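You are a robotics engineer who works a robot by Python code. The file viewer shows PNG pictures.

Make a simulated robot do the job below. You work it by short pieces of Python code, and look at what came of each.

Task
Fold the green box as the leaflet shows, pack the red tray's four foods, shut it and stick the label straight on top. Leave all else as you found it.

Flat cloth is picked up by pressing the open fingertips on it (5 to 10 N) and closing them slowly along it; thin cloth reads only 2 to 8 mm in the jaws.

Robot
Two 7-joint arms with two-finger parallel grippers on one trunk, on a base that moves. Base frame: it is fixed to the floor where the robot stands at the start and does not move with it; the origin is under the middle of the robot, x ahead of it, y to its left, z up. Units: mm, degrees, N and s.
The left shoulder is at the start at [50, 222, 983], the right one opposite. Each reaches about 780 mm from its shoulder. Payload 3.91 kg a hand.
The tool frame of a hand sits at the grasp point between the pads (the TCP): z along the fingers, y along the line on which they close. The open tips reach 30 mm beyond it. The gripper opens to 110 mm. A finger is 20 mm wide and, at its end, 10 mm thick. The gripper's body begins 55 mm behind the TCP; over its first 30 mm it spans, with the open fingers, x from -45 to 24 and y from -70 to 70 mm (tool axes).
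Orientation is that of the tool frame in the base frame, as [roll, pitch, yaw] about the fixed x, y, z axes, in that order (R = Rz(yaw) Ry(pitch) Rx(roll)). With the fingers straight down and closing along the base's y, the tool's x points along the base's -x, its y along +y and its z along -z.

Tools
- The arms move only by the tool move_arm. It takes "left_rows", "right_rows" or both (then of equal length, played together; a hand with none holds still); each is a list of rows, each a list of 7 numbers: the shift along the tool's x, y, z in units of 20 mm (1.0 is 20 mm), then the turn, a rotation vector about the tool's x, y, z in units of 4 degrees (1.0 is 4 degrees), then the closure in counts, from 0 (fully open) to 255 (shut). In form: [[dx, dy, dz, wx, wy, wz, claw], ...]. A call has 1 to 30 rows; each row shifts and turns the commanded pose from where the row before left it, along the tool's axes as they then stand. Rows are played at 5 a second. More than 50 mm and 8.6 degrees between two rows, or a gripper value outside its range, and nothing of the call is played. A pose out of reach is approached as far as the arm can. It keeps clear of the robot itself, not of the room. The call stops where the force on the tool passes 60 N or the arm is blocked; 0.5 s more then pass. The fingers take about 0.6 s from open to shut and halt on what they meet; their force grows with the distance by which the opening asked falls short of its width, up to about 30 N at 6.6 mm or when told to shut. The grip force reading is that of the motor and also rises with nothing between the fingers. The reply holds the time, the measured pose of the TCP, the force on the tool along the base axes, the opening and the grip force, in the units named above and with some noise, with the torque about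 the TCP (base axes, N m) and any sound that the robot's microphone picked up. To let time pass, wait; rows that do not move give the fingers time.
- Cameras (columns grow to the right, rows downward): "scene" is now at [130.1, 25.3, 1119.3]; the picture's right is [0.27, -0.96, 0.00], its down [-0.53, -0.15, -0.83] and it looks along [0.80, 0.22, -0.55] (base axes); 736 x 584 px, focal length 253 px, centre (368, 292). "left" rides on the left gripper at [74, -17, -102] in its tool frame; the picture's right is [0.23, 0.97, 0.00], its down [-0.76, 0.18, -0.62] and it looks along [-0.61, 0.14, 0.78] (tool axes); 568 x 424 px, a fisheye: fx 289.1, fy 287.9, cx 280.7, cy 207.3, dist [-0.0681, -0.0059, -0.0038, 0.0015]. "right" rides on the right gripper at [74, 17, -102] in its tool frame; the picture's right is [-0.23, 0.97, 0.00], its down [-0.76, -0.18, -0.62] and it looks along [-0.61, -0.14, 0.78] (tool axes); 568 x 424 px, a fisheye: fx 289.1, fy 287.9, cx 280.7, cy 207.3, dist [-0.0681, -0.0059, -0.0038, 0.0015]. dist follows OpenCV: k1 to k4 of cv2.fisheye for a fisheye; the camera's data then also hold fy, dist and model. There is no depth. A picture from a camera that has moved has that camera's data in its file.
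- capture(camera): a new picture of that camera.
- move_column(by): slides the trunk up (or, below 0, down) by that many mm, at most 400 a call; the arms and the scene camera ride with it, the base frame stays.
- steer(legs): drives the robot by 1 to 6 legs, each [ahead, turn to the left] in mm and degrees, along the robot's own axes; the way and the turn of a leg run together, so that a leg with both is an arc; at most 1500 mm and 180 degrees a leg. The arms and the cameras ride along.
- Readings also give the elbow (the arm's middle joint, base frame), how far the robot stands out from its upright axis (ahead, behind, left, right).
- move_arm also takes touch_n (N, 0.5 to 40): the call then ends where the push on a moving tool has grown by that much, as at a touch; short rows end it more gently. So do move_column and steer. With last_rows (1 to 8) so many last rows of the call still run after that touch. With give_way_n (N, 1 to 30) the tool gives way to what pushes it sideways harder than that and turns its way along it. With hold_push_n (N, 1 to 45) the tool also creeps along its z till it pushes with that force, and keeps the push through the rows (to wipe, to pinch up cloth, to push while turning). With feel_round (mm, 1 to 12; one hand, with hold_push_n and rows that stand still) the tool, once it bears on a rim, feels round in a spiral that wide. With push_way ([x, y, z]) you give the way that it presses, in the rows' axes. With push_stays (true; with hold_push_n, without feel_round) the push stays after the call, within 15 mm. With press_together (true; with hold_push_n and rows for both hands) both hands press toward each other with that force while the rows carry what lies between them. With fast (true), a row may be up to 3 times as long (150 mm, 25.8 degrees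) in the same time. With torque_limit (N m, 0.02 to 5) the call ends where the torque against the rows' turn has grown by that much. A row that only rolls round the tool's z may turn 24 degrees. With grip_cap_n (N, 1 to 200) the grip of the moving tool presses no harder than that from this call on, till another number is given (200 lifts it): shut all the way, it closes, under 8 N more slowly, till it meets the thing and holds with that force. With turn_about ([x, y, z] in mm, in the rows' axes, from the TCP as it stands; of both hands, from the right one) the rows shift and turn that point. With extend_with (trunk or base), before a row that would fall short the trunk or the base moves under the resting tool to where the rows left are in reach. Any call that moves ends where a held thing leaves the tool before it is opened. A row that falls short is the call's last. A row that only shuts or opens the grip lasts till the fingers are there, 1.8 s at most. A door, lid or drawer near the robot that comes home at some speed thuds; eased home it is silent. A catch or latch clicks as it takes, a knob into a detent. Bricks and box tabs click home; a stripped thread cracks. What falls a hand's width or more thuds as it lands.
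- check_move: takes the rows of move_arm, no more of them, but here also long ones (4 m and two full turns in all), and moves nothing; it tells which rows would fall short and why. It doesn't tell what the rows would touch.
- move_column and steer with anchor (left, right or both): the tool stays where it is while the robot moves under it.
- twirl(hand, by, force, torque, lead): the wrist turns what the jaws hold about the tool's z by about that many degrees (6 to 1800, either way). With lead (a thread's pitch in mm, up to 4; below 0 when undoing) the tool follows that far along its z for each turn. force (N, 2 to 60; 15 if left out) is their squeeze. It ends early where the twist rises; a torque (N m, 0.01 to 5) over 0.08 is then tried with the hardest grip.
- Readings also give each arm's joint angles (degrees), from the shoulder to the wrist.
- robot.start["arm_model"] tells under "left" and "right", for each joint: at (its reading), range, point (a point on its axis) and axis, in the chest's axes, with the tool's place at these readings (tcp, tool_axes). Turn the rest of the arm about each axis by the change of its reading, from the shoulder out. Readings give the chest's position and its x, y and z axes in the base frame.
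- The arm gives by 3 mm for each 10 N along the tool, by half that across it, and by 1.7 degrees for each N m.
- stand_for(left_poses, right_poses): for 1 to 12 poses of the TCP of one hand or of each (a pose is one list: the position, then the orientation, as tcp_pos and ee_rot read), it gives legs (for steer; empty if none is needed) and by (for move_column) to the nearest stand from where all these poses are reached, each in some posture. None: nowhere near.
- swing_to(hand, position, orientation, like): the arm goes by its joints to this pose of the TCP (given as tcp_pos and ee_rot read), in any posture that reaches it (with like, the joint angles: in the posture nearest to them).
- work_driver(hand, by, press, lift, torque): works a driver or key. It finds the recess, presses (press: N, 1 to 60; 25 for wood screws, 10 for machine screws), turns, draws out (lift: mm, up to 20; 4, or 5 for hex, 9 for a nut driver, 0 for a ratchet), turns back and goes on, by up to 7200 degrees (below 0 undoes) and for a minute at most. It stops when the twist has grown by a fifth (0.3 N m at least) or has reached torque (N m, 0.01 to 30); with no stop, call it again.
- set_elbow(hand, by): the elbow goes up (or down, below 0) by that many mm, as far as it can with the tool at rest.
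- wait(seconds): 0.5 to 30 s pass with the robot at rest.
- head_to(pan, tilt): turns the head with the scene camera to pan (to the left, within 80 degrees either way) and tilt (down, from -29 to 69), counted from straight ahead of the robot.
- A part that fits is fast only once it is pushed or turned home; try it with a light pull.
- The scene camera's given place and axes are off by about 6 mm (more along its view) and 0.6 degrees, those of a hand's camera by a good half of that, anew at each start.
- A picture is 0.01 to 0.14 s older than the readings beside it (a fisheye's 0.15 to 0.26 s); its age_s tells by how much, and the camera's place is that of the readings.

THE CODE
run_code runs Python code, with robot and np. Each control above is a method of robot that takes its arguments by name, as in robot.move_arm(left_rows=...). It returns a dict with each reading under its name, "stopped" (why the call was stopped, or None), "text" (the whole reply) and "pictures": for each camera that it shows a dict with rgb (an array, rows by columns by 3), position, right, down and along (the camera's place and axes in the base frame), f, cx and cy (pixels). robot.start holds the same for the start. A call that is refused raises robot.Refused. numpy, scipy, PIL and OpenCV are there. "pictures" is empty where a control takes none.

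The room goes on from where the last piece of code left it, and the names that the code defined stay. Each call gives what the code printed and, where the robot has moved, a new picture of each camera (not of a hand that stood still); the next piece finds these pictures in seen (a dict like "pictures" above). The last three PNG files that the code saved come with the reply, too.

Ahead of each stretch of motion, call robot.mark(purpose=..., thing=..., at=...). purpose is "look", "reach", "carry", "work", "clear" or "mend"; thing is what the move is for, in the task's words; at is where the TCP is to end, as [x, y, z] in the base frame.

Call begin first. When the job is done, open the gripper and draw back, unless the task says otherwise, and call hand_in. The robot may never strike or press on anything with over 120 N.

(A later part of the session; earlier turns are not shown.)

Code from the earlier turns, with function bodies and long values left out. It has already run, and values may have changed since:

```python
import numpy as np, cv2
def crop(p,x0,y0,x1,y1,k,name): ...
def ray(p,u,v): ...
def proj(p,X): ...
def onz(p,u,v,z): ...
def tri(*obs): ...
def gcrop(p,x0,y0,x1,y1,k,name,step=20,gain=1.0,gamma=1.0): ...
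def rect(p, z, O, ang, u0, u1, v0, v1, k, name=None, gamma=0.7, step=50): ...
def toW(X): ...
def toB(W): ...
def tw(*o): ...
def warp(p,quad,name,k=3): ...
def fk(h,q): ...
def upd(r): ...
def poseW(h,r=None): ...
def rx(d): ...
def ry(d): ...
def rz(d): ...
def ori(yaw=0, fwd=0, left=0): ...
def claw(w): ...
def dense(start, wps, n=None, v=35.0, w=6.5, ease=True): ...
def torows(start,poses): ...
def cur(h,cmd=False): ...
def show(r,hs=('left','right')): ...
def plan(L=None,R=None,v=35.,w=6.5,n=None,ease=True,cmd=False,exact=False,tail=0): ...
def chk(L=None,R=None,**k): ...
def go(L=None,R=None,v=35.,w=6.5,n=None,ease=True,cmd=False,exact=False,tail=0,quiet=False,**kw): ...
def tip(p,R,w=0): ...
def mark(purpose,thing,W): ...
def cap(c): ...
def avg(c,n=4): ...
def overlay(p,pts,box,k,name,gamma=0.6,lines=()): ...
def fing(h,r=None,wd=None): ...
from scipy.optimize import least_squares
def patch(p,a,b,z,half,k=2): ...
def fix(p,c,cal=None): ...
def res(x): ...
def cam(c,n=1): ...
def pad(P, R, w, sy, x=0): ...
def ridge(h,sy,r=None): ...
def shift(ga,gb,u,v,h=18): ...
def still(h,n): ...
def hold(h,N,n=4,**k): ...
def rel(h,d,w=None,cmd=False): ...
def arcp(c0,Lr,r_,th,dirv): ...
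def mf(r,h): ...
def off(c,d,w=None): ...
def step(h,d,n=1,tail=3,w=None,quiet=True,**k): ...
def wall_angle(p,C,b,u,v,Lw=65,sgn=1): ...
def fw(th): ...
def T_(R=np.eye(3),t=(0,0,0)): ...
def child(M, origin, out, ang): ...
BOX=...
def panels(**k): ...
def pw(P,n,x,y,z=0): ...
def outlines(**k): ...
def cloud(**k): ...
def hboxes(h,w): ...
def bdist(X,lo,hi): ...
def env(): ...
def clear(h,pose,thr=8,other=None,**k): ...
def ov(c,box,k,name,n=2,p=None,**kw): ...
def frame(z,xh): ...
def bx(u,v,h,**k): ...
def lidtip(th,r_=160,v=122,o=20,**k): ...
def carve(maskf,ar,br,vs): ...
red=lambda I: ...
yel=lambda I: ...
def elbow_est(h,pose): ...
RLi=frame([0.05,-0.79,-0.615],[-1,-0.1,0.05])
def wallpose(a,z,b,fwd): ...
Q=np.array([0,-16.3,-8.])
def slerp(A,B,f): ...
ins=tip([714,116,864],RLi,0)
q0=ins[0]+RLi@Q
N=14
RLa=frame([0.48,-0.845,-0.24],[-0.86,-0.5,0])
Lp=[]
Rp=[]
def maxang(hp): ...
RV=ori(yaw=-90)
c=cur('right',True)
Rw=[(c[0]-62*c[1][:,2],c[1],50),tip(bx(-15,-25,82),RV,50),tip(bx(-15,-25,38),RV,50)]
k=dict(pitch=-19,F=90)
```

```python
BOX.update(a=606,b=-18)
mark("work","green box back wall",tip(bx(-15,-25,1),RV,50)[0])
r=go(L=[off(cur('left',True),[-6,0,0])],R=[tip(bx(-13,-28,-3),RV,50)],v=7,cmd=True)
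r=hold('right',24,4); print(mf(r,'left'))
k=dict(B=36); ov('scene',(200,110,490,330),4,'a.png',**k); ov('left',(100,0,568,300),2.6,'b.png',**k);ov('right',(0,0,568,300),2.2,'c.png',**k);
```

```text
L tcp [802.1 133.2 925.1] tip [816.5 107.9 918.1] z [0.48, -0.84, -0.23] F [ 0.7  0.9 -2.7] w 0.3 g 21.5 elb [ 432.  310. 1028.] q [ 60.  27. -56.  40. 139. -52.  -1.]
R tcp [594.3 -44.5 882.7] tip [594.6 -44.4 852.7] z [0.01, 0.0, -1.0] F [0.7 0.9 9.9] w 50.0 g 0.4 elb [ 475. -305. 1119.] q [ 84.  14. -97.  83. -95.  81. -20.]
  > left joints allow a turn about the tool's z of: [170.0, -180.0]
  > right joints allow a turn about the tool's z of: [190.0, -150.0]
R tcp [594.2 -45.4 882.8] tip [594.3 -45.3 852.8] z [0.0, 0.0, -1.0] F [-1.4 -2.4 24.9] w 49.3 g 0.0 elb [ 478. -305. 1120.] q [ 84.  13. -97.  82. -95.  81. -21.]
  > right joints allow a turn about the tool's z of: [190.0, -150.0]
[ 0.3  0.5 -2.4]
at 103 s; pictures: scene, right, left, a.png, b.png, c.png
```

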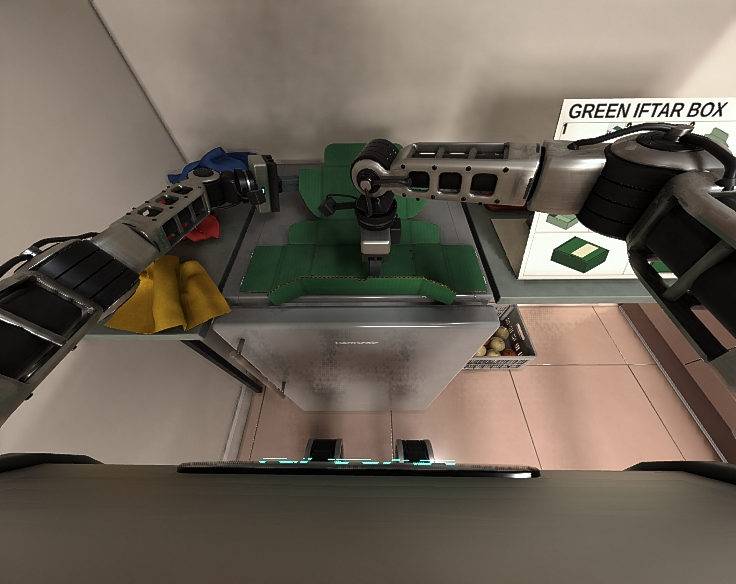

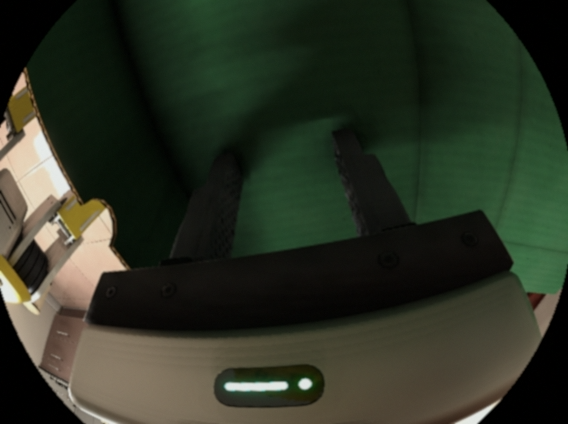

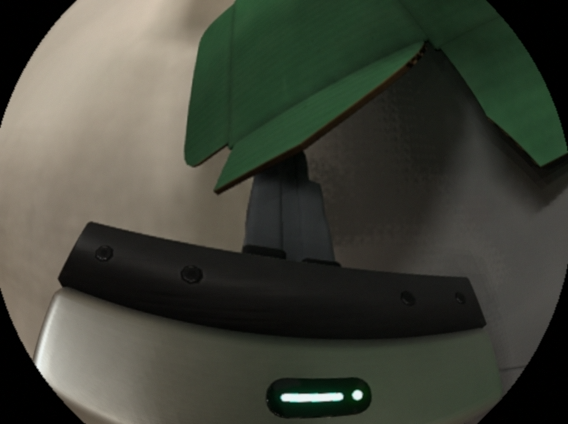

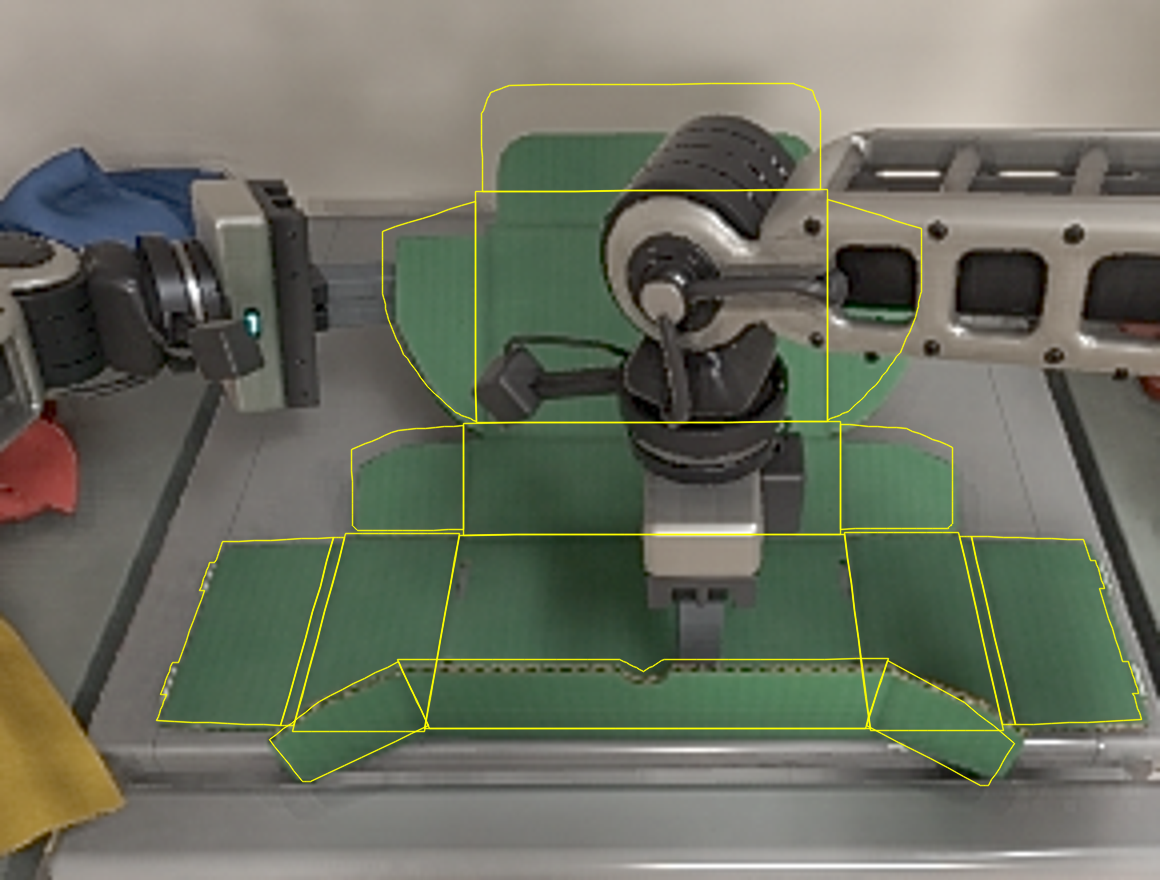

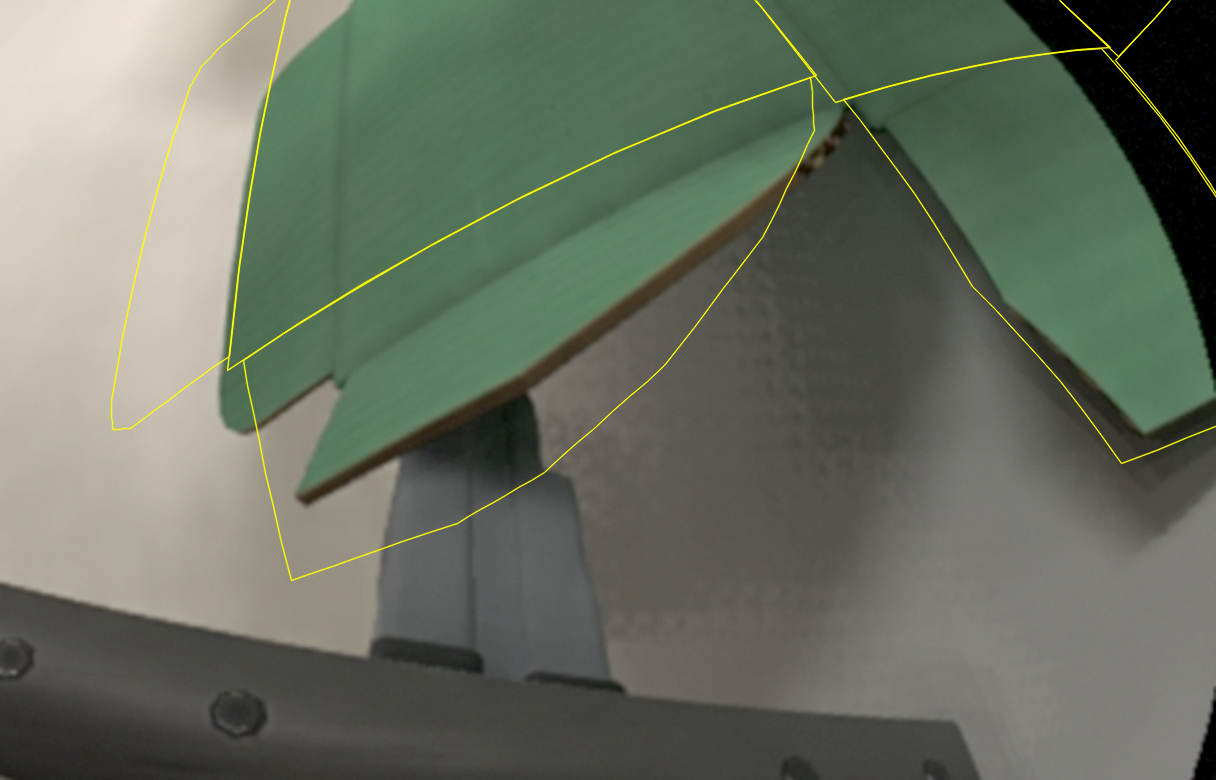

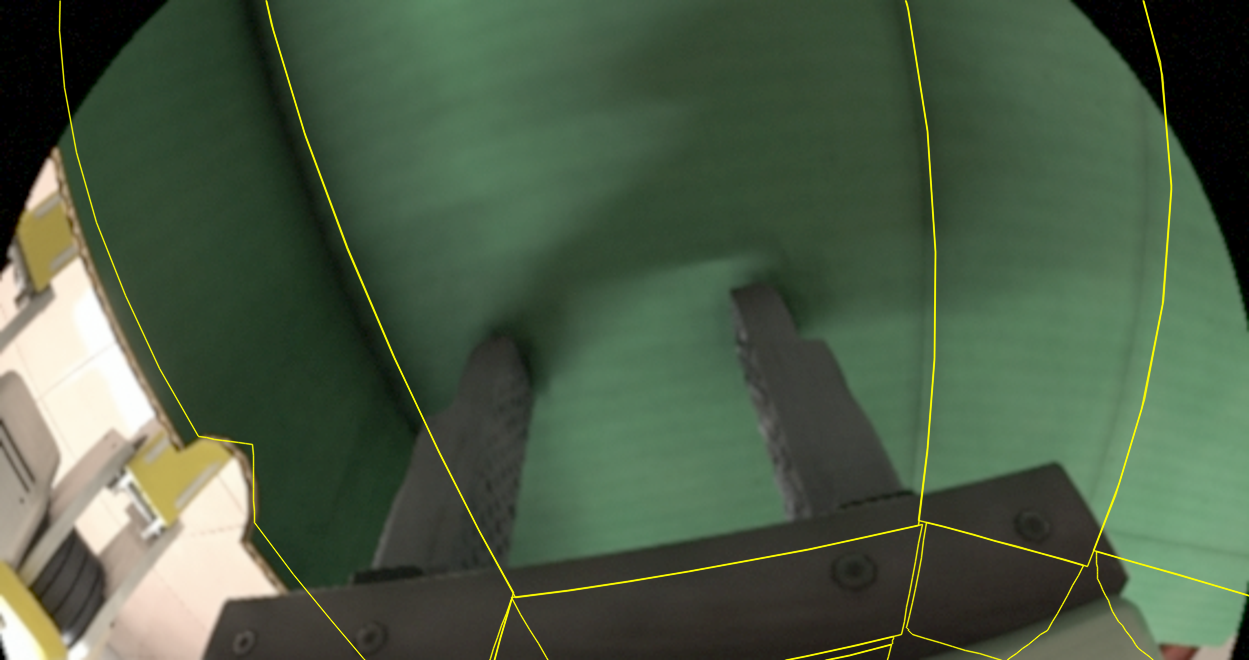

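```python
def lidpush(th,R_,r_=158,v=96,extra=0):
    t=np.radians(th); n=rz(BOX['yaw'])@np.array([-np.sin(t),0,np.cos(t)])
    o=10*abs(R_[:,0]@n)+10*abs(R_[:,1]@n)+1.5+extra
    return tip(bx(69+r_*np.cos(t),v,r_*np.sin(t))-o*n,R_,0)
c=cur('left',True); print(c[0]+30*c[1][:,2], lidpush(28,RLa)[0]+30*RLa[:,2])
pts=[lidpush(31,RLa,v=114,extra=4),lidpush(35,RLa,v=102,extra=2)]+[lidpush(t,RLa) for t in (41,48,55,62,69,76,82,86)]
hp=cur('right')
for t,P_ in zip((31,35,41,48,55,62,69,76,82,86),pts): print(t,elbow_est('left',P_),clear('left',P_,other=hp,B=t,fl=25,thr=4),'|',[x for x in clear('right',hp,B=t,fl=25).split('; ') if 'tip' not in x])
print(robot.check_move(**plan(pts,exact=True,cmd=True)[0])['text'])
```

```text
[817.5 107.3 918.1] [820.9  78.  913.2]
31 (array([ 441.,  313., 1059.]), 566) fin-/fl -0 | []
35 (array([ 437.,  325., 1065.]), 555) tip-/lid -0; tip-/fl -1; fin-/fl -6 | []
41 (array([ 430.,  341., 1072.]), 540) tip+/lid 3; tip-/lid -3; tip+/fl 2; tip-/fl -4; fin+/fl -2; fin-/fl -7 | []
48 (array([ 421.,  358., 1080.]), 524) tip+/lid 1; tip-/lid -4; tip+/fl 1; tip-/fl -4; fin+/fl -3; fin-/fl -6 | []
55 (array([ 411.,  374., 1087.]), 507) tip+/lid 1; tip-/lid -4; tip+/fl 0; tip-/fl -4; fin+/fl -4; fin-/fl -6 | []
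62 (array([ 400.,  388., 1093.]), 489) tip+/lid -1; tip-/lid -5; tip+/fl -1; tip-/fl -5; fin+/fl -5; fin-/fl -7 | []
69 (array([ 388.,  402., 1098.]), 470) tip+/lid -1; tip-/lid -4; tip+/fl -2; tip-/fl -4; fin+/fl -7; fin-/fl -7 | []
76 (array([ 376.,  414., 1101.]), 450) tip+/lid -2; tip-/lid -5; tip+/fl -3; tip-/fl -4; fin+/fl -7; fin-/fl -7 | []
82 (array([ 365.,  423., 1103.]), 433) tip+/lid -3; tip-/lid -4; tip+/fl -3; tip-/fl -5; fin+/fl -7; fin-/fl -7 | []
86 (array([ 358.,  429., 1104.]), 422) tip+/lid -3; tip-/lid -4; tip+/fl -4; tip-/fl -4; fin+/fl -7; fin-/fl -7 | []
every row is in reach
at 103 s; pictures: scene
```

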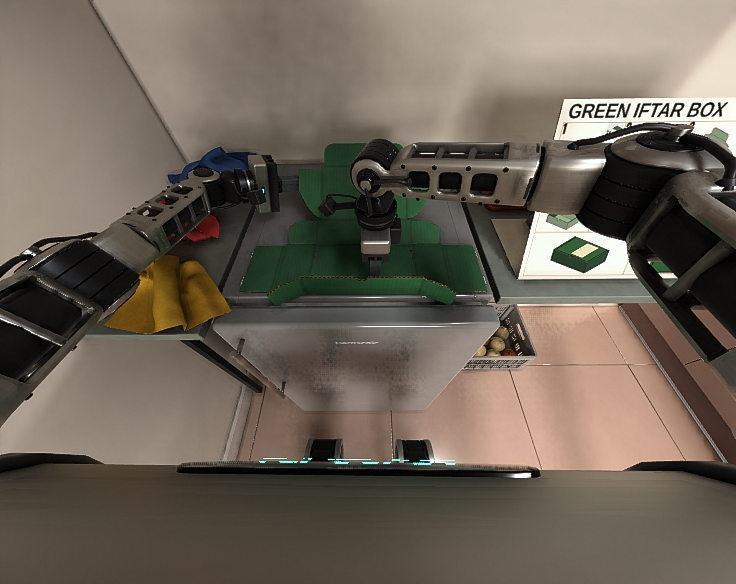

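```python
mark("work","green box back wall",pts[-2][0])
r=go(pts[:-1],exact=True,cmd=True,tail=3); print(mf(r,'left'),mf(r,'right'),r['stands out'])
k=dict(B=84,fl=30); ov('scene',(200,80,490,330),3.6,'a.png',**k); ov('left',(100,0,568,300),2.6,'b.png',**k);
```

```text
L tcp [ 691.2  104.2 1014.8] tip [ 705.5   78.8 1007.7] z [0.48, -0.85, -0.24] F [-0.5 -0.2 -0.6] w 0.3 g 22.2 elb [ 359.  419. 1063.] q [ 60.  53. -65.  93. 131. -28.  29.]
  > left joints allow a turn about the tool's z of: [210.0, -160.0]
[ 0.2 -0.4  0.1] [ 2.7 -3.4 23.6] [579.0, 293.0, 521.0, 333.0]
at 106 s; pictures: scene, left, a.png, b.png
```

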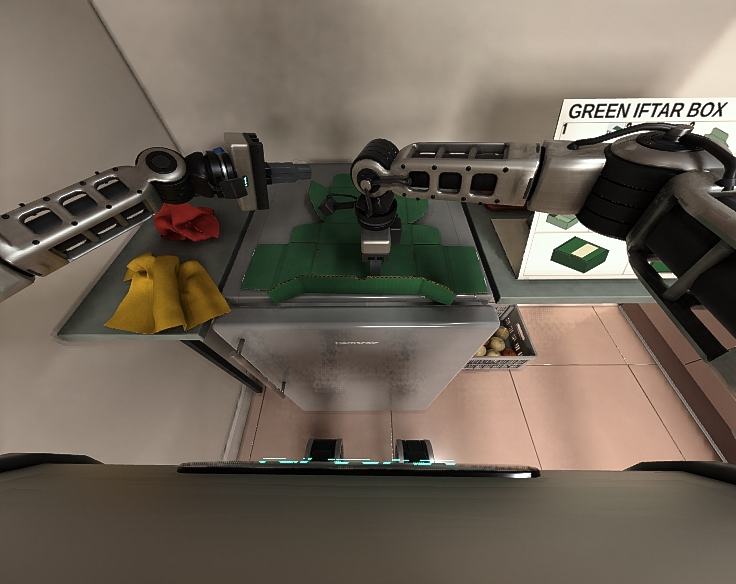

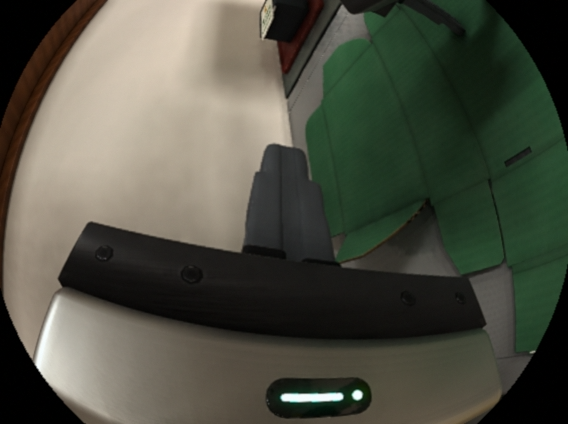

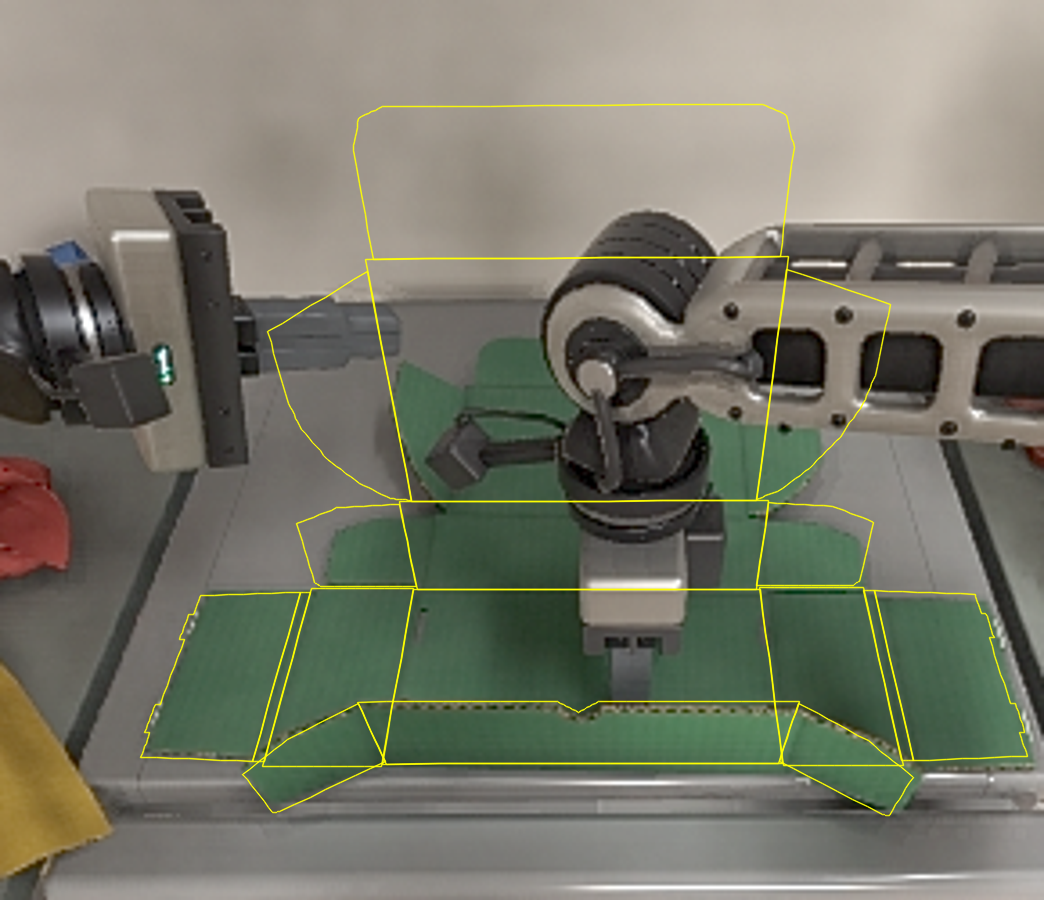

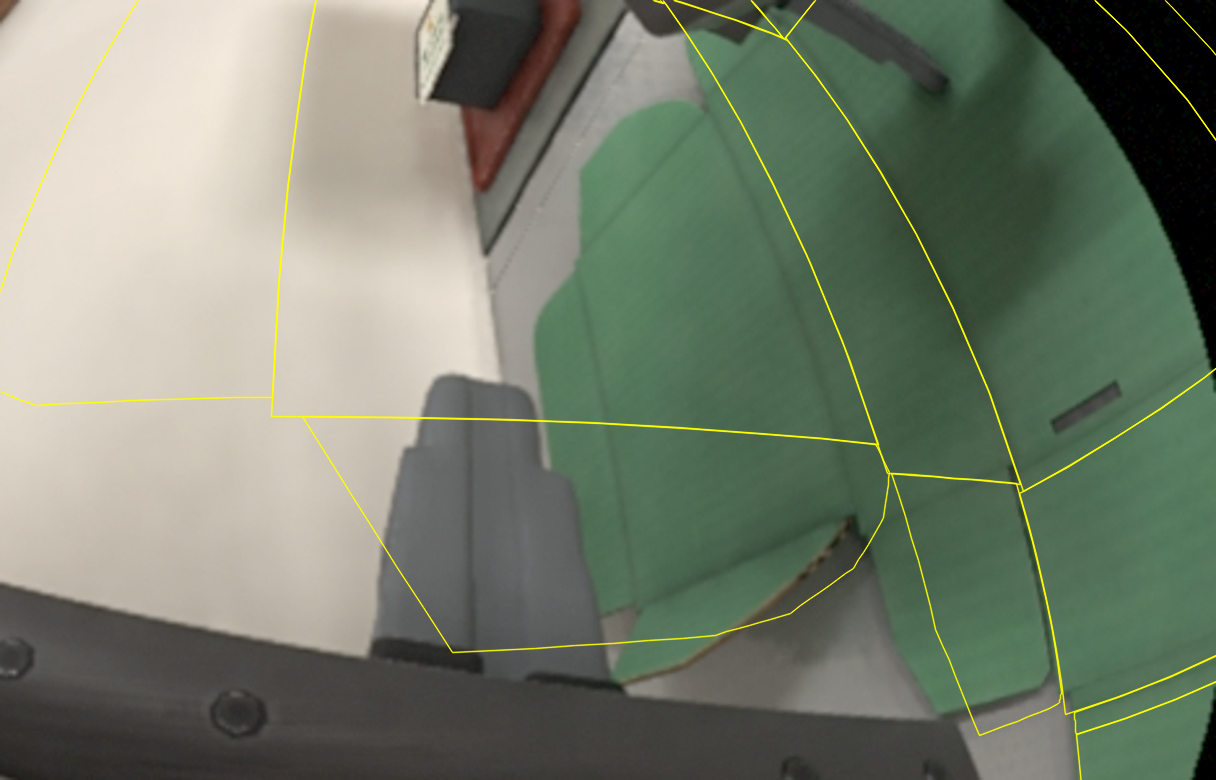

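```python
def edgefit(views,names,params,pn=None,iters=3,verbose=True,**k0):
    # fits model parameters so that free edges of the named panels lie on green/non-green borders
    pass
def ptfit(obs,params,**k0):
    # obs: (picture, panel, x, y, u, v)
    x0=[{**BOX,**k0}[q] for q in params]
    def f(x):
        P=panels(**{**k0,**dict(zip(params,x))}); return np.concatenate([proj(p,toB(pw(P,n,a_,b_)))-[u,v] for p,n,a_,b_,u,v in obs])
    s=least_squares(f,x0,loss='soft_l1',f_scale=2); print({q:round(float(v),1) for q,v in zip(params,s.x)},'res',np.round(s.fun,1).tolist()); return dict(zip(params,s.x))
pl=cam('left',2); ps_=cam('scene',2)
gcrop(pl,280,20,568,320,4,'a.png',gamma=0.6); gcrop(ps_,270,150,460,270,6,'b.png',gamma=0.6,step=10)
```

```text
at 106 s; pictures: a.png, b.png
```

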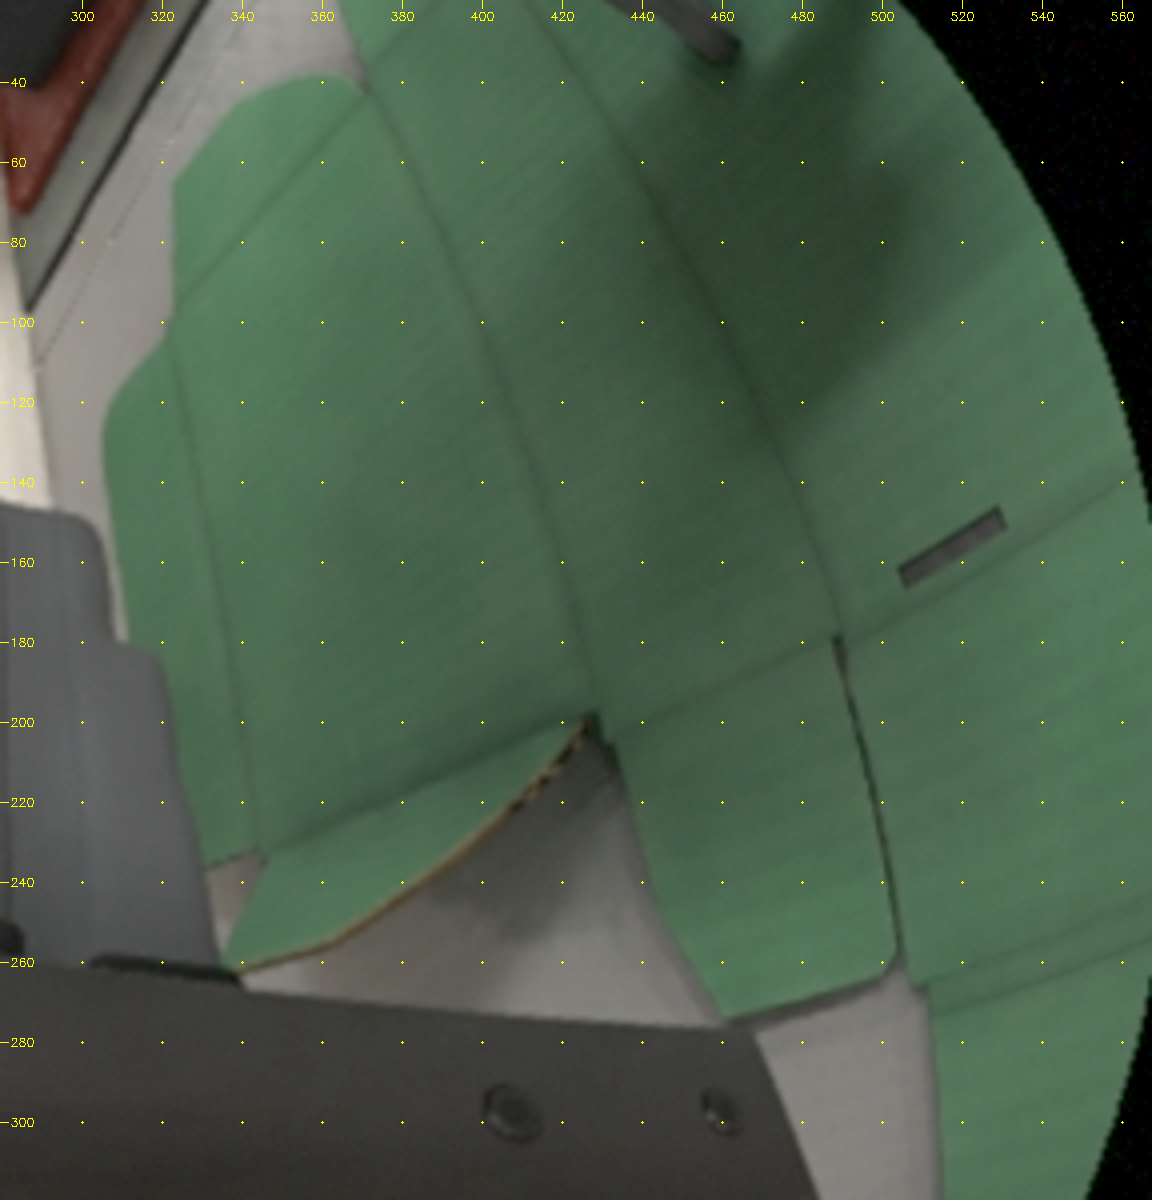

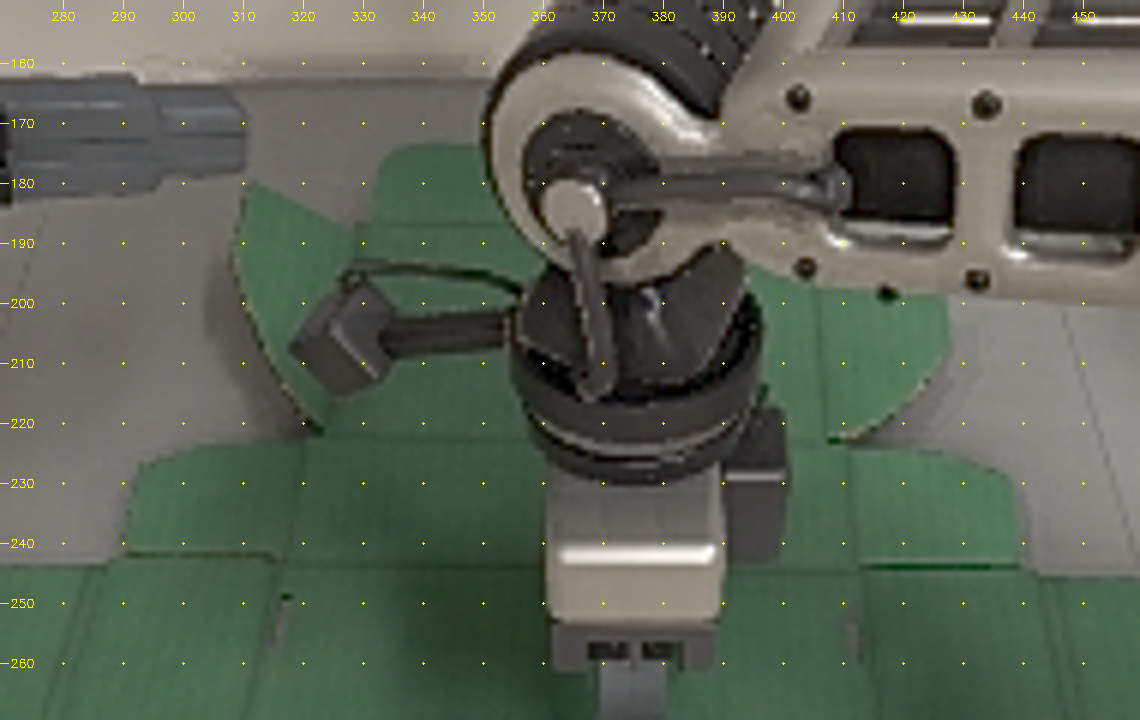

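```python
obs=[(pl,'base',69,112,490,180),(pl,'lid',0,102,428,198),(pl,'lid',133.5,102,345,232),(pl,'fl',54,-111,336,260),(pl,'lid',0,-102,371,43),(pl,'fr',54,111,323,66),(pl,'oL',66.5,-70.5,508,266),(pl,'eBL',65,-50,460,274),
     (ps_,'fl',54,-111,311,180),(ps_,'lid',133.5,102,328.5,186.5),(ps_,'lid',0,102,323,222),(ps_,'lid',0,-102,407,223),(ps_,'base',69,112,316,243.5),(ps_,'base',69,-112,413.5,244.5)]
f=ptfit(obs,['a','b','yaw','B','lid','fl'],B=10,fl=45)
ov('scene',(200,130,490,330),4,'a.png',p=ps_,**f); ov('left',(200,0,568,320),3,'b.png',p=pl,**f);
```

```text
{'a': 602.4, 'b': -23.0, 'yaw': -1.4, 'B': 8.2, 'lid': -4.1, 'fl': 43.8} res [1.2, -0.0, 1.1, -2.0, 0.7, 2.2, -2.0, 4.8, 1.8, -1.0, -0.1, 1.0, -0.7, -0.2, -2.3, 0.3, 0.7, -0.2, 1.4, 0.5, 1.2, 0.2, 1.0, 0.2, 1.0, -0.0, 0.1, 0.4]
at 106 s; pictures: a.png, b.png
```

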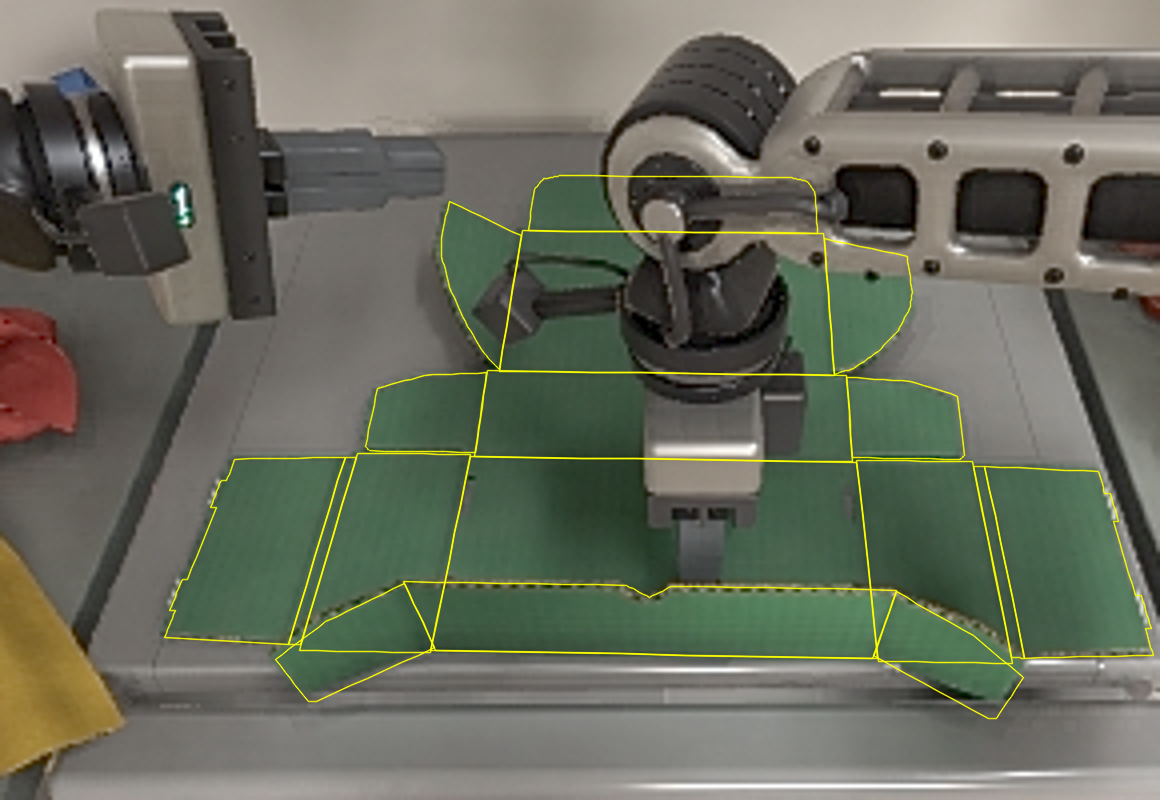

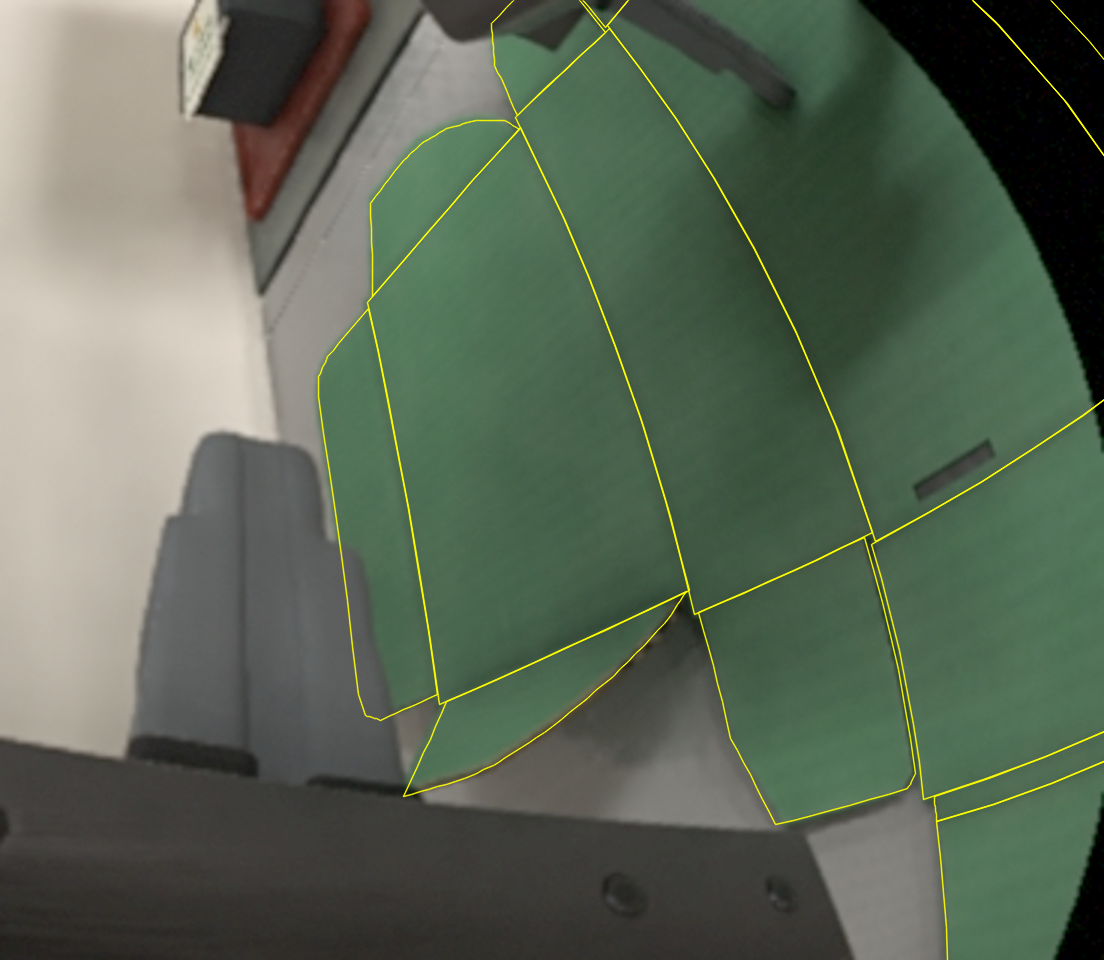

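```python
BOX.update(a=602.5,b=-22.5,yaw=-1.4,B=7,lid=-2,fl=44)
def nrm(th): t=np.radians(th); return rz(BOX['yaw'])@np.array([-np.sin(t),0,np.cos(t)])
def fr_y(d,y):
    z=np.array(d,float);z/=np.linalg.norm(z);y=np.array(y,float);y-=z*(y@z);y/=np.linalg.norm(y);return np.array([np.cross(y,z),y,z]).T
def lidpad(th,r_,v,d,roll,w):
    t=np.radians(th); R_=fr_y(d,-nrm(roll)); n=nrm(th)
    return pad(bx(69+r_*np.cos(t),v,r_*np.sin(t))-n*(1.5+10*abs(R_[:,0]@n)),R_,w,1)
d0=[0.42,-0.84,-0.34]; R0=fr_y(d0,[0,0,-1])
pre=[pad(bx(69+128,v,z),R0,80,1) for v,z in ((165,60),(140,14),(122,9.5),(86,9.5))]
for P_ in pre: print(elbow_est('left',P_),clear('left',P_,other=cur('right'),thr=6))
arc=[(th,lidpad(th,r_,v,d,roll,w)) for th,r_,v,d,roll,w in [(10,130,82,[0.42,-0.85,-0.31],4,80),(17,133,78,[0.40,-0.88,-0.25],11,74),(25,136,76,[0.37,-0.9,-0.21],19,66),(33,139,76,[0.33,-0.92,-0.2],26,58),(41,141,76,[0.3,-0.93,-0.2],33,50),(49,143,76,[0.27,-0.94,-0.2],40,44),(57,145,76,[0.25,-0.94,-0.22],46,44),(65,146,76,[0.23,-0.94,-0.24],52,44),(72,147,76,[0.22,-0.94,-0.26],57,44),(78,148,76,[0.21,-0.93,-0.28],61,44),(82,148,76,[0.2,-0.93,-0.29],64,44)]]
for th,P_ in arc: print(th,elbow_est('left',P_),clear('left',P_,other=cur('right'),thr=4,B=th+2,lid=0,fl=30))
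chk(pre+[p_ for _,p_ in arc],cmd=True)
```

```text
(array([ 436.,  337., 1087.]), 560) 
(array([ 442.,  314., 1063.]), 567) tip+/table 6
(array([ 444.,  308., 1061.]), 565) tip+/table 2; fin+/table 5
(array([ 448.,  298., 1061.]), 560) tip+/lid -4; fin+/lid 2; tip+/fl -4; fin+/fl -2; tip+/table 1; fin+/table 5
10 (array([ 446.,  304., 1063.]), 556) tip+/lid -2; fin+/lid -1; tip+/fl -2; fin+/fl -4; cam/other cam 21
17 (array([ 445.,  308., 1064.]), 554) tip+/lid -1; fin+/lid -3; tip+/fl -1; fin+/fl -4; cam/other cam 20
25 (array([ 442.,  315., 1066.]), 551) tip+/lid -2; fin+/lid -4; tip+/fl 1; fin+/fl -4
33 (array([ 441.,  321., 1072.]), 548) tip+/lid -2; fin+/lid -4; tip+/fl 1; fin+/fl -3
41 (array([ 437.,  332., 1078.]), 540) tip+/lid -1; fin+/lid -3; tip+/fl 1; fin+/fl -4
49 (array([ 431.,  344., 1083.]), 531) tip+/lid -0; fin+/lid -2; tip+/fl 2; fin+/fl -3
57 (array([ 423.,  359., 1092.]), 516) tip+/lid -1; fin+/lid -2; tip+/fl 2; fin+/fl -2; body/fl 3
65 (array([ 414.,  374., 1098.]), 499) tip+/lid -0; fin+/lid -2; tip+/fl 2; fin+/fl -2; body/fl 1
72 (array([ 405.,  386., 1103.]), 483) tip+/lid -1; fin+/lid -1; tip+/fl 1; fin+/fl -1; body/fl 1; tip-/other cam 25; fin-/other cam 17
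78 (array([ 396.,  396., 1108.]), 468) tip+/lid 0; fin+/lid -1; tip+/fl 1; fin+/fl -0; body/fl 0; tip-/other cam 10; fin-/other cam 2
82 (array([ 391.,  402., 1109.]), 460) tip+/lid 1; fin+/lid -0; tip+/fl 1; fin+/fl 0; body/fl 1; tip-/other cam 0; fin-/other cam -4
check(20): every row is in reach
at 106 s; pictures: scene
```

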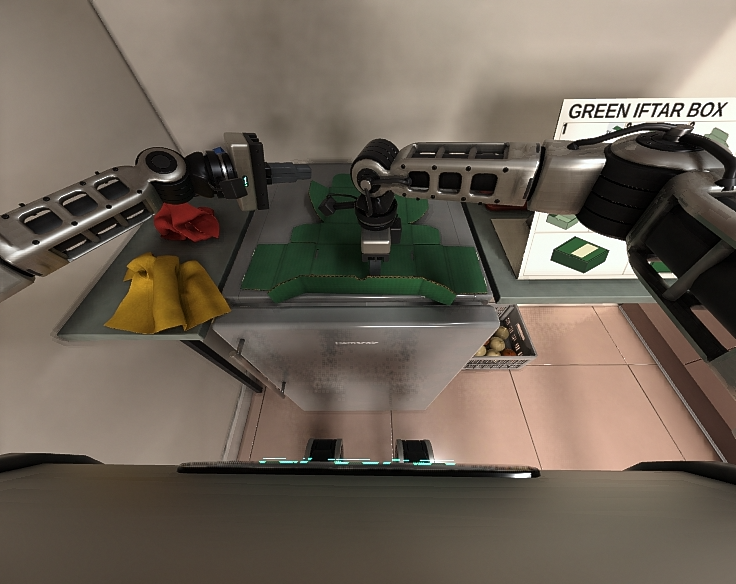

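```python
pre=[pad(bx(69+128,v,z),R0,80,1) for v,z in ((168,70),(145,16),(122,10.5))]
rows,ps=plan(pre,cmd=True); print([clear('left',q,thr=3) for q in ps['left']])
mark("mend","green box lid",pad(bx(69+128,86,10.5),R0,80,1)[0])
go(pre,cmd=True,v=30)
ov('left',(100,0,568,300),2.6,'b.png');
```

```text
['', '', '', '', '', '', 'tip+/table 2']
L tcp [795.7 106.  911.8] tip [808.4  80.8 901.6] z [0.42, -0.84, -0.34] F [-0.2 -0.3 -0.1] w 80.0 g 0.0 elb [ 437.  304. 1032.] q [ 63.  26. -63.  40. 136. -52.   3.]
  > left joints allow a turn about the tool's z of: [180.0, -170.0]
at 108 s; pictures: scene, left, b.png
```

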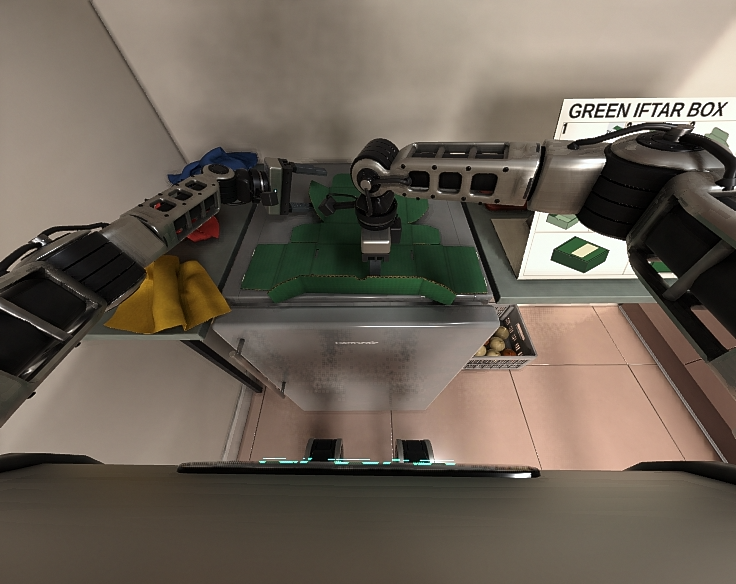

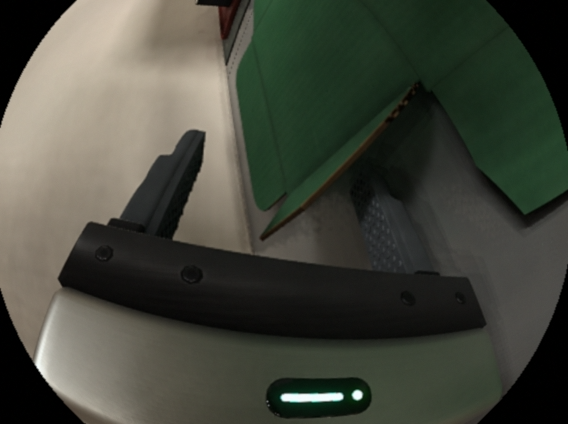

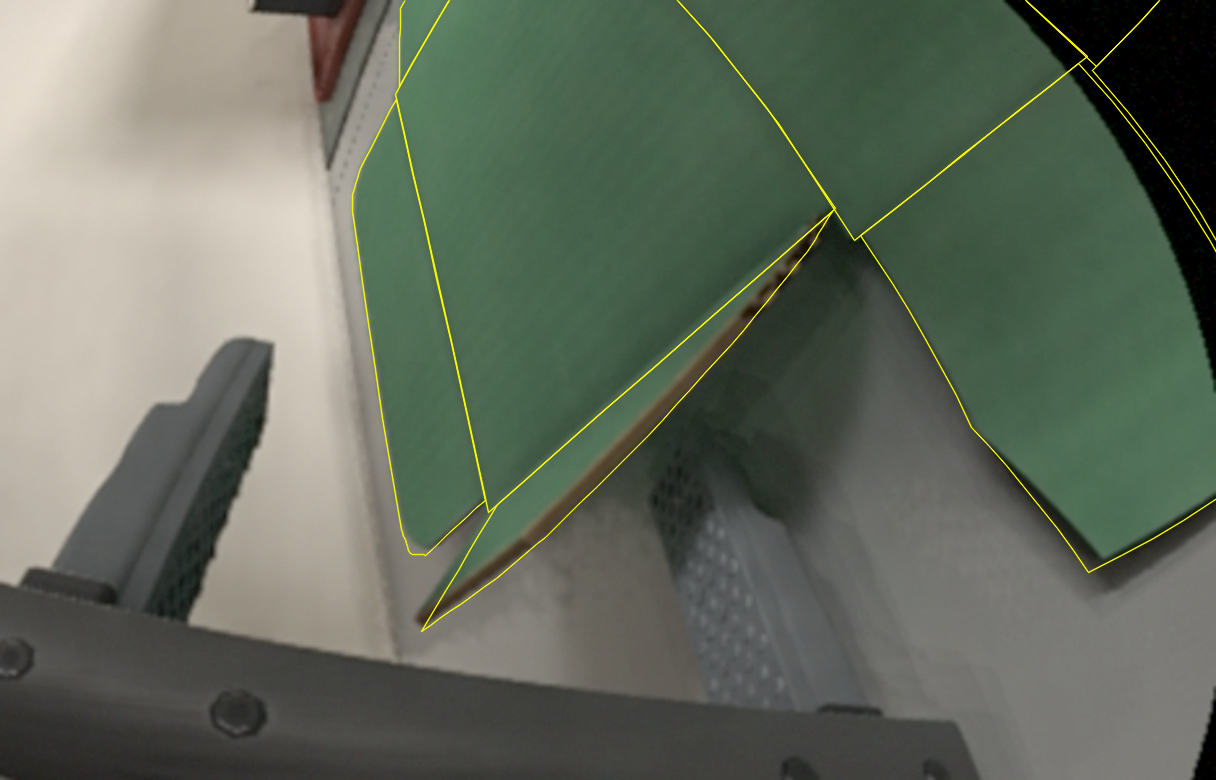

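```python
arc=[(th,lidpad(th,r_,v,d,roll,w)) for th,r_,v,d,roll,w in [(10,134,82,[0.42,-0.85,-0.31],4,80),(17,135,80,[0.40,-0.88,-0.25],11,74),(25,137,79,[0.37,-0.9,-0.21],19,66),(33,139,79,[0.33,-0.92,-0.2],26,58),(41,141,79,[0.3,-0.93,-0.2],33,50),(49,143,79,[0.27,-0.94,-0.2],41,44),(57,145,79,[0.25,-0.94,-0.22],49,38),(65,146,79,[0.23,-0.94,-0.24],56,32),(72,147,79,[0.22,-0.94,-0.26],62,28),(77,148,79,[0.21,-0.93,-0.28],66,24),(80,148,79,[0.2,-0.93,-0.29],68,24)]]
ins=[pad(bx(69+134,v,z),R0,80,1) for v,z in ((114,9.0),(104,8.8),(95,8.8),(87,9.5))]
r=go(ins,exact=True,cmd=True,tail=3,quiet=True); print(mf(r,'left'),ridge('left',1))
if np.linalg.norm(mf(r,'left'))<3:
    mark("work","green box back wall",arc[-1][1][0])
    r=go([p_ for _,p_ in arc[:3]],exact=True,cmd=True,tail=3,quiet=True); print(mf(r,'left'),ridge('left',1))
ov('left',(100,0,568,300),2.6,'b.png',B=27,lid=0);
```

```text
[ 0.2  0.8 -0.5] [807.6  59.8 861.7]
Traceback (most recent call last):
  File "code66", line 7, in <module>
    r=go([p_ for _,p_ in arc[:3]],exact=True,cmd=True,tail=3,quiet=True); print(mf(r,'left'),ridge('left',1))
  File "code13", line 73, in go
    r=upd(robot.move_arm(**{k:x[i:i+30] for k,x in rows.items()},**kw))
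          ~~~~~~~~~~~~~~^^^^^^^^^^^^^^^^^^^^^^^^^^^^^^^^^^^^^^^^^^^^^^
Refused: row 3 steps farther than a row can; nothing moved
at 110 s; pictures: scene, left
```

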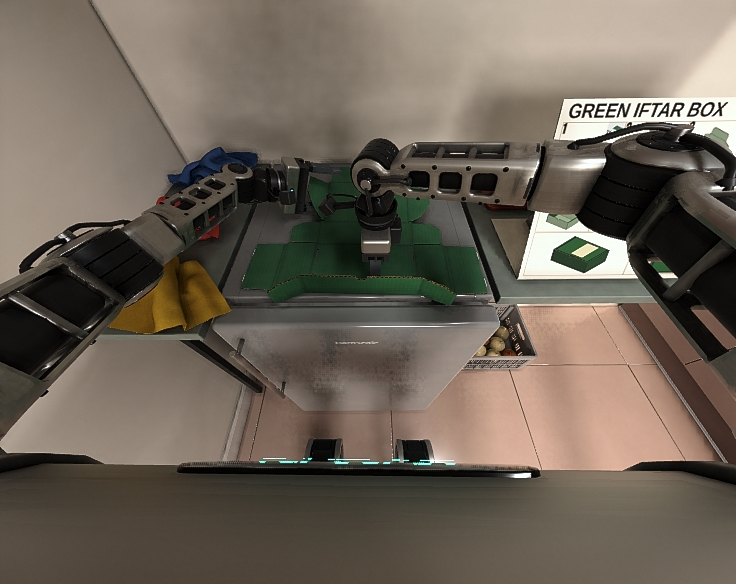

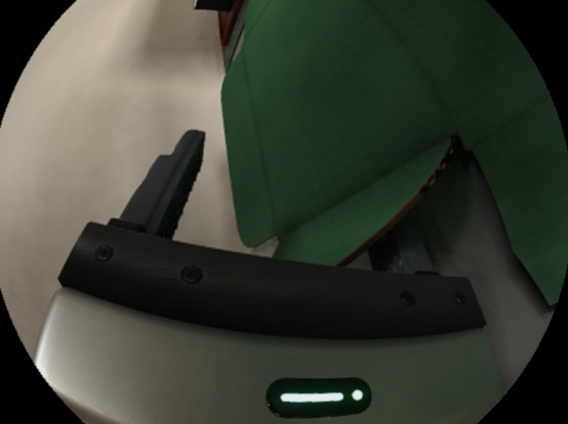

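```python
r=go([p_ for _,p_ in arc[:5]],cmd=True,v=20,w=6,tail=2,quiet=True); print(mf(r,'left'),ridge('left',1))
ov('left',(100,0,568,300),2.6,'b.png',B=43,lid=0);
if mf(r,'left')[2]<-0.5:
    r=go([p_ for _,p_ in arc[5:]],cmd=True,v=20,w=6,tail=2); print(mf(r,'left'),mf(r,'right'))
    k=dict(B=81,lid=0,fl=20); ov('scene',(200,80,490,330),3.6,'a.png',**k)
```

```text
[ 1.1  0.6 -1.9] [781.2  53.2 942.3]
L tcp [ 684.5   78.4 1009.5] tip [ 690.6   50.4 1000.7] z [0.2, -0.93, -0.29] F [1.9 0.5 0.2] w 24.3 g 0.8 elb [ 386.  377. 1033.] q [ 56.  42. -52.  80. 125. -55. -48.]
  > left joints allow a turn about the tool's z of: [130.0, -240.0]
[ 1.4  0.6 -0.9] [ 2.3 -4.  23.5]
at 115 s; pictures: scene, left, b.png, a.png
```

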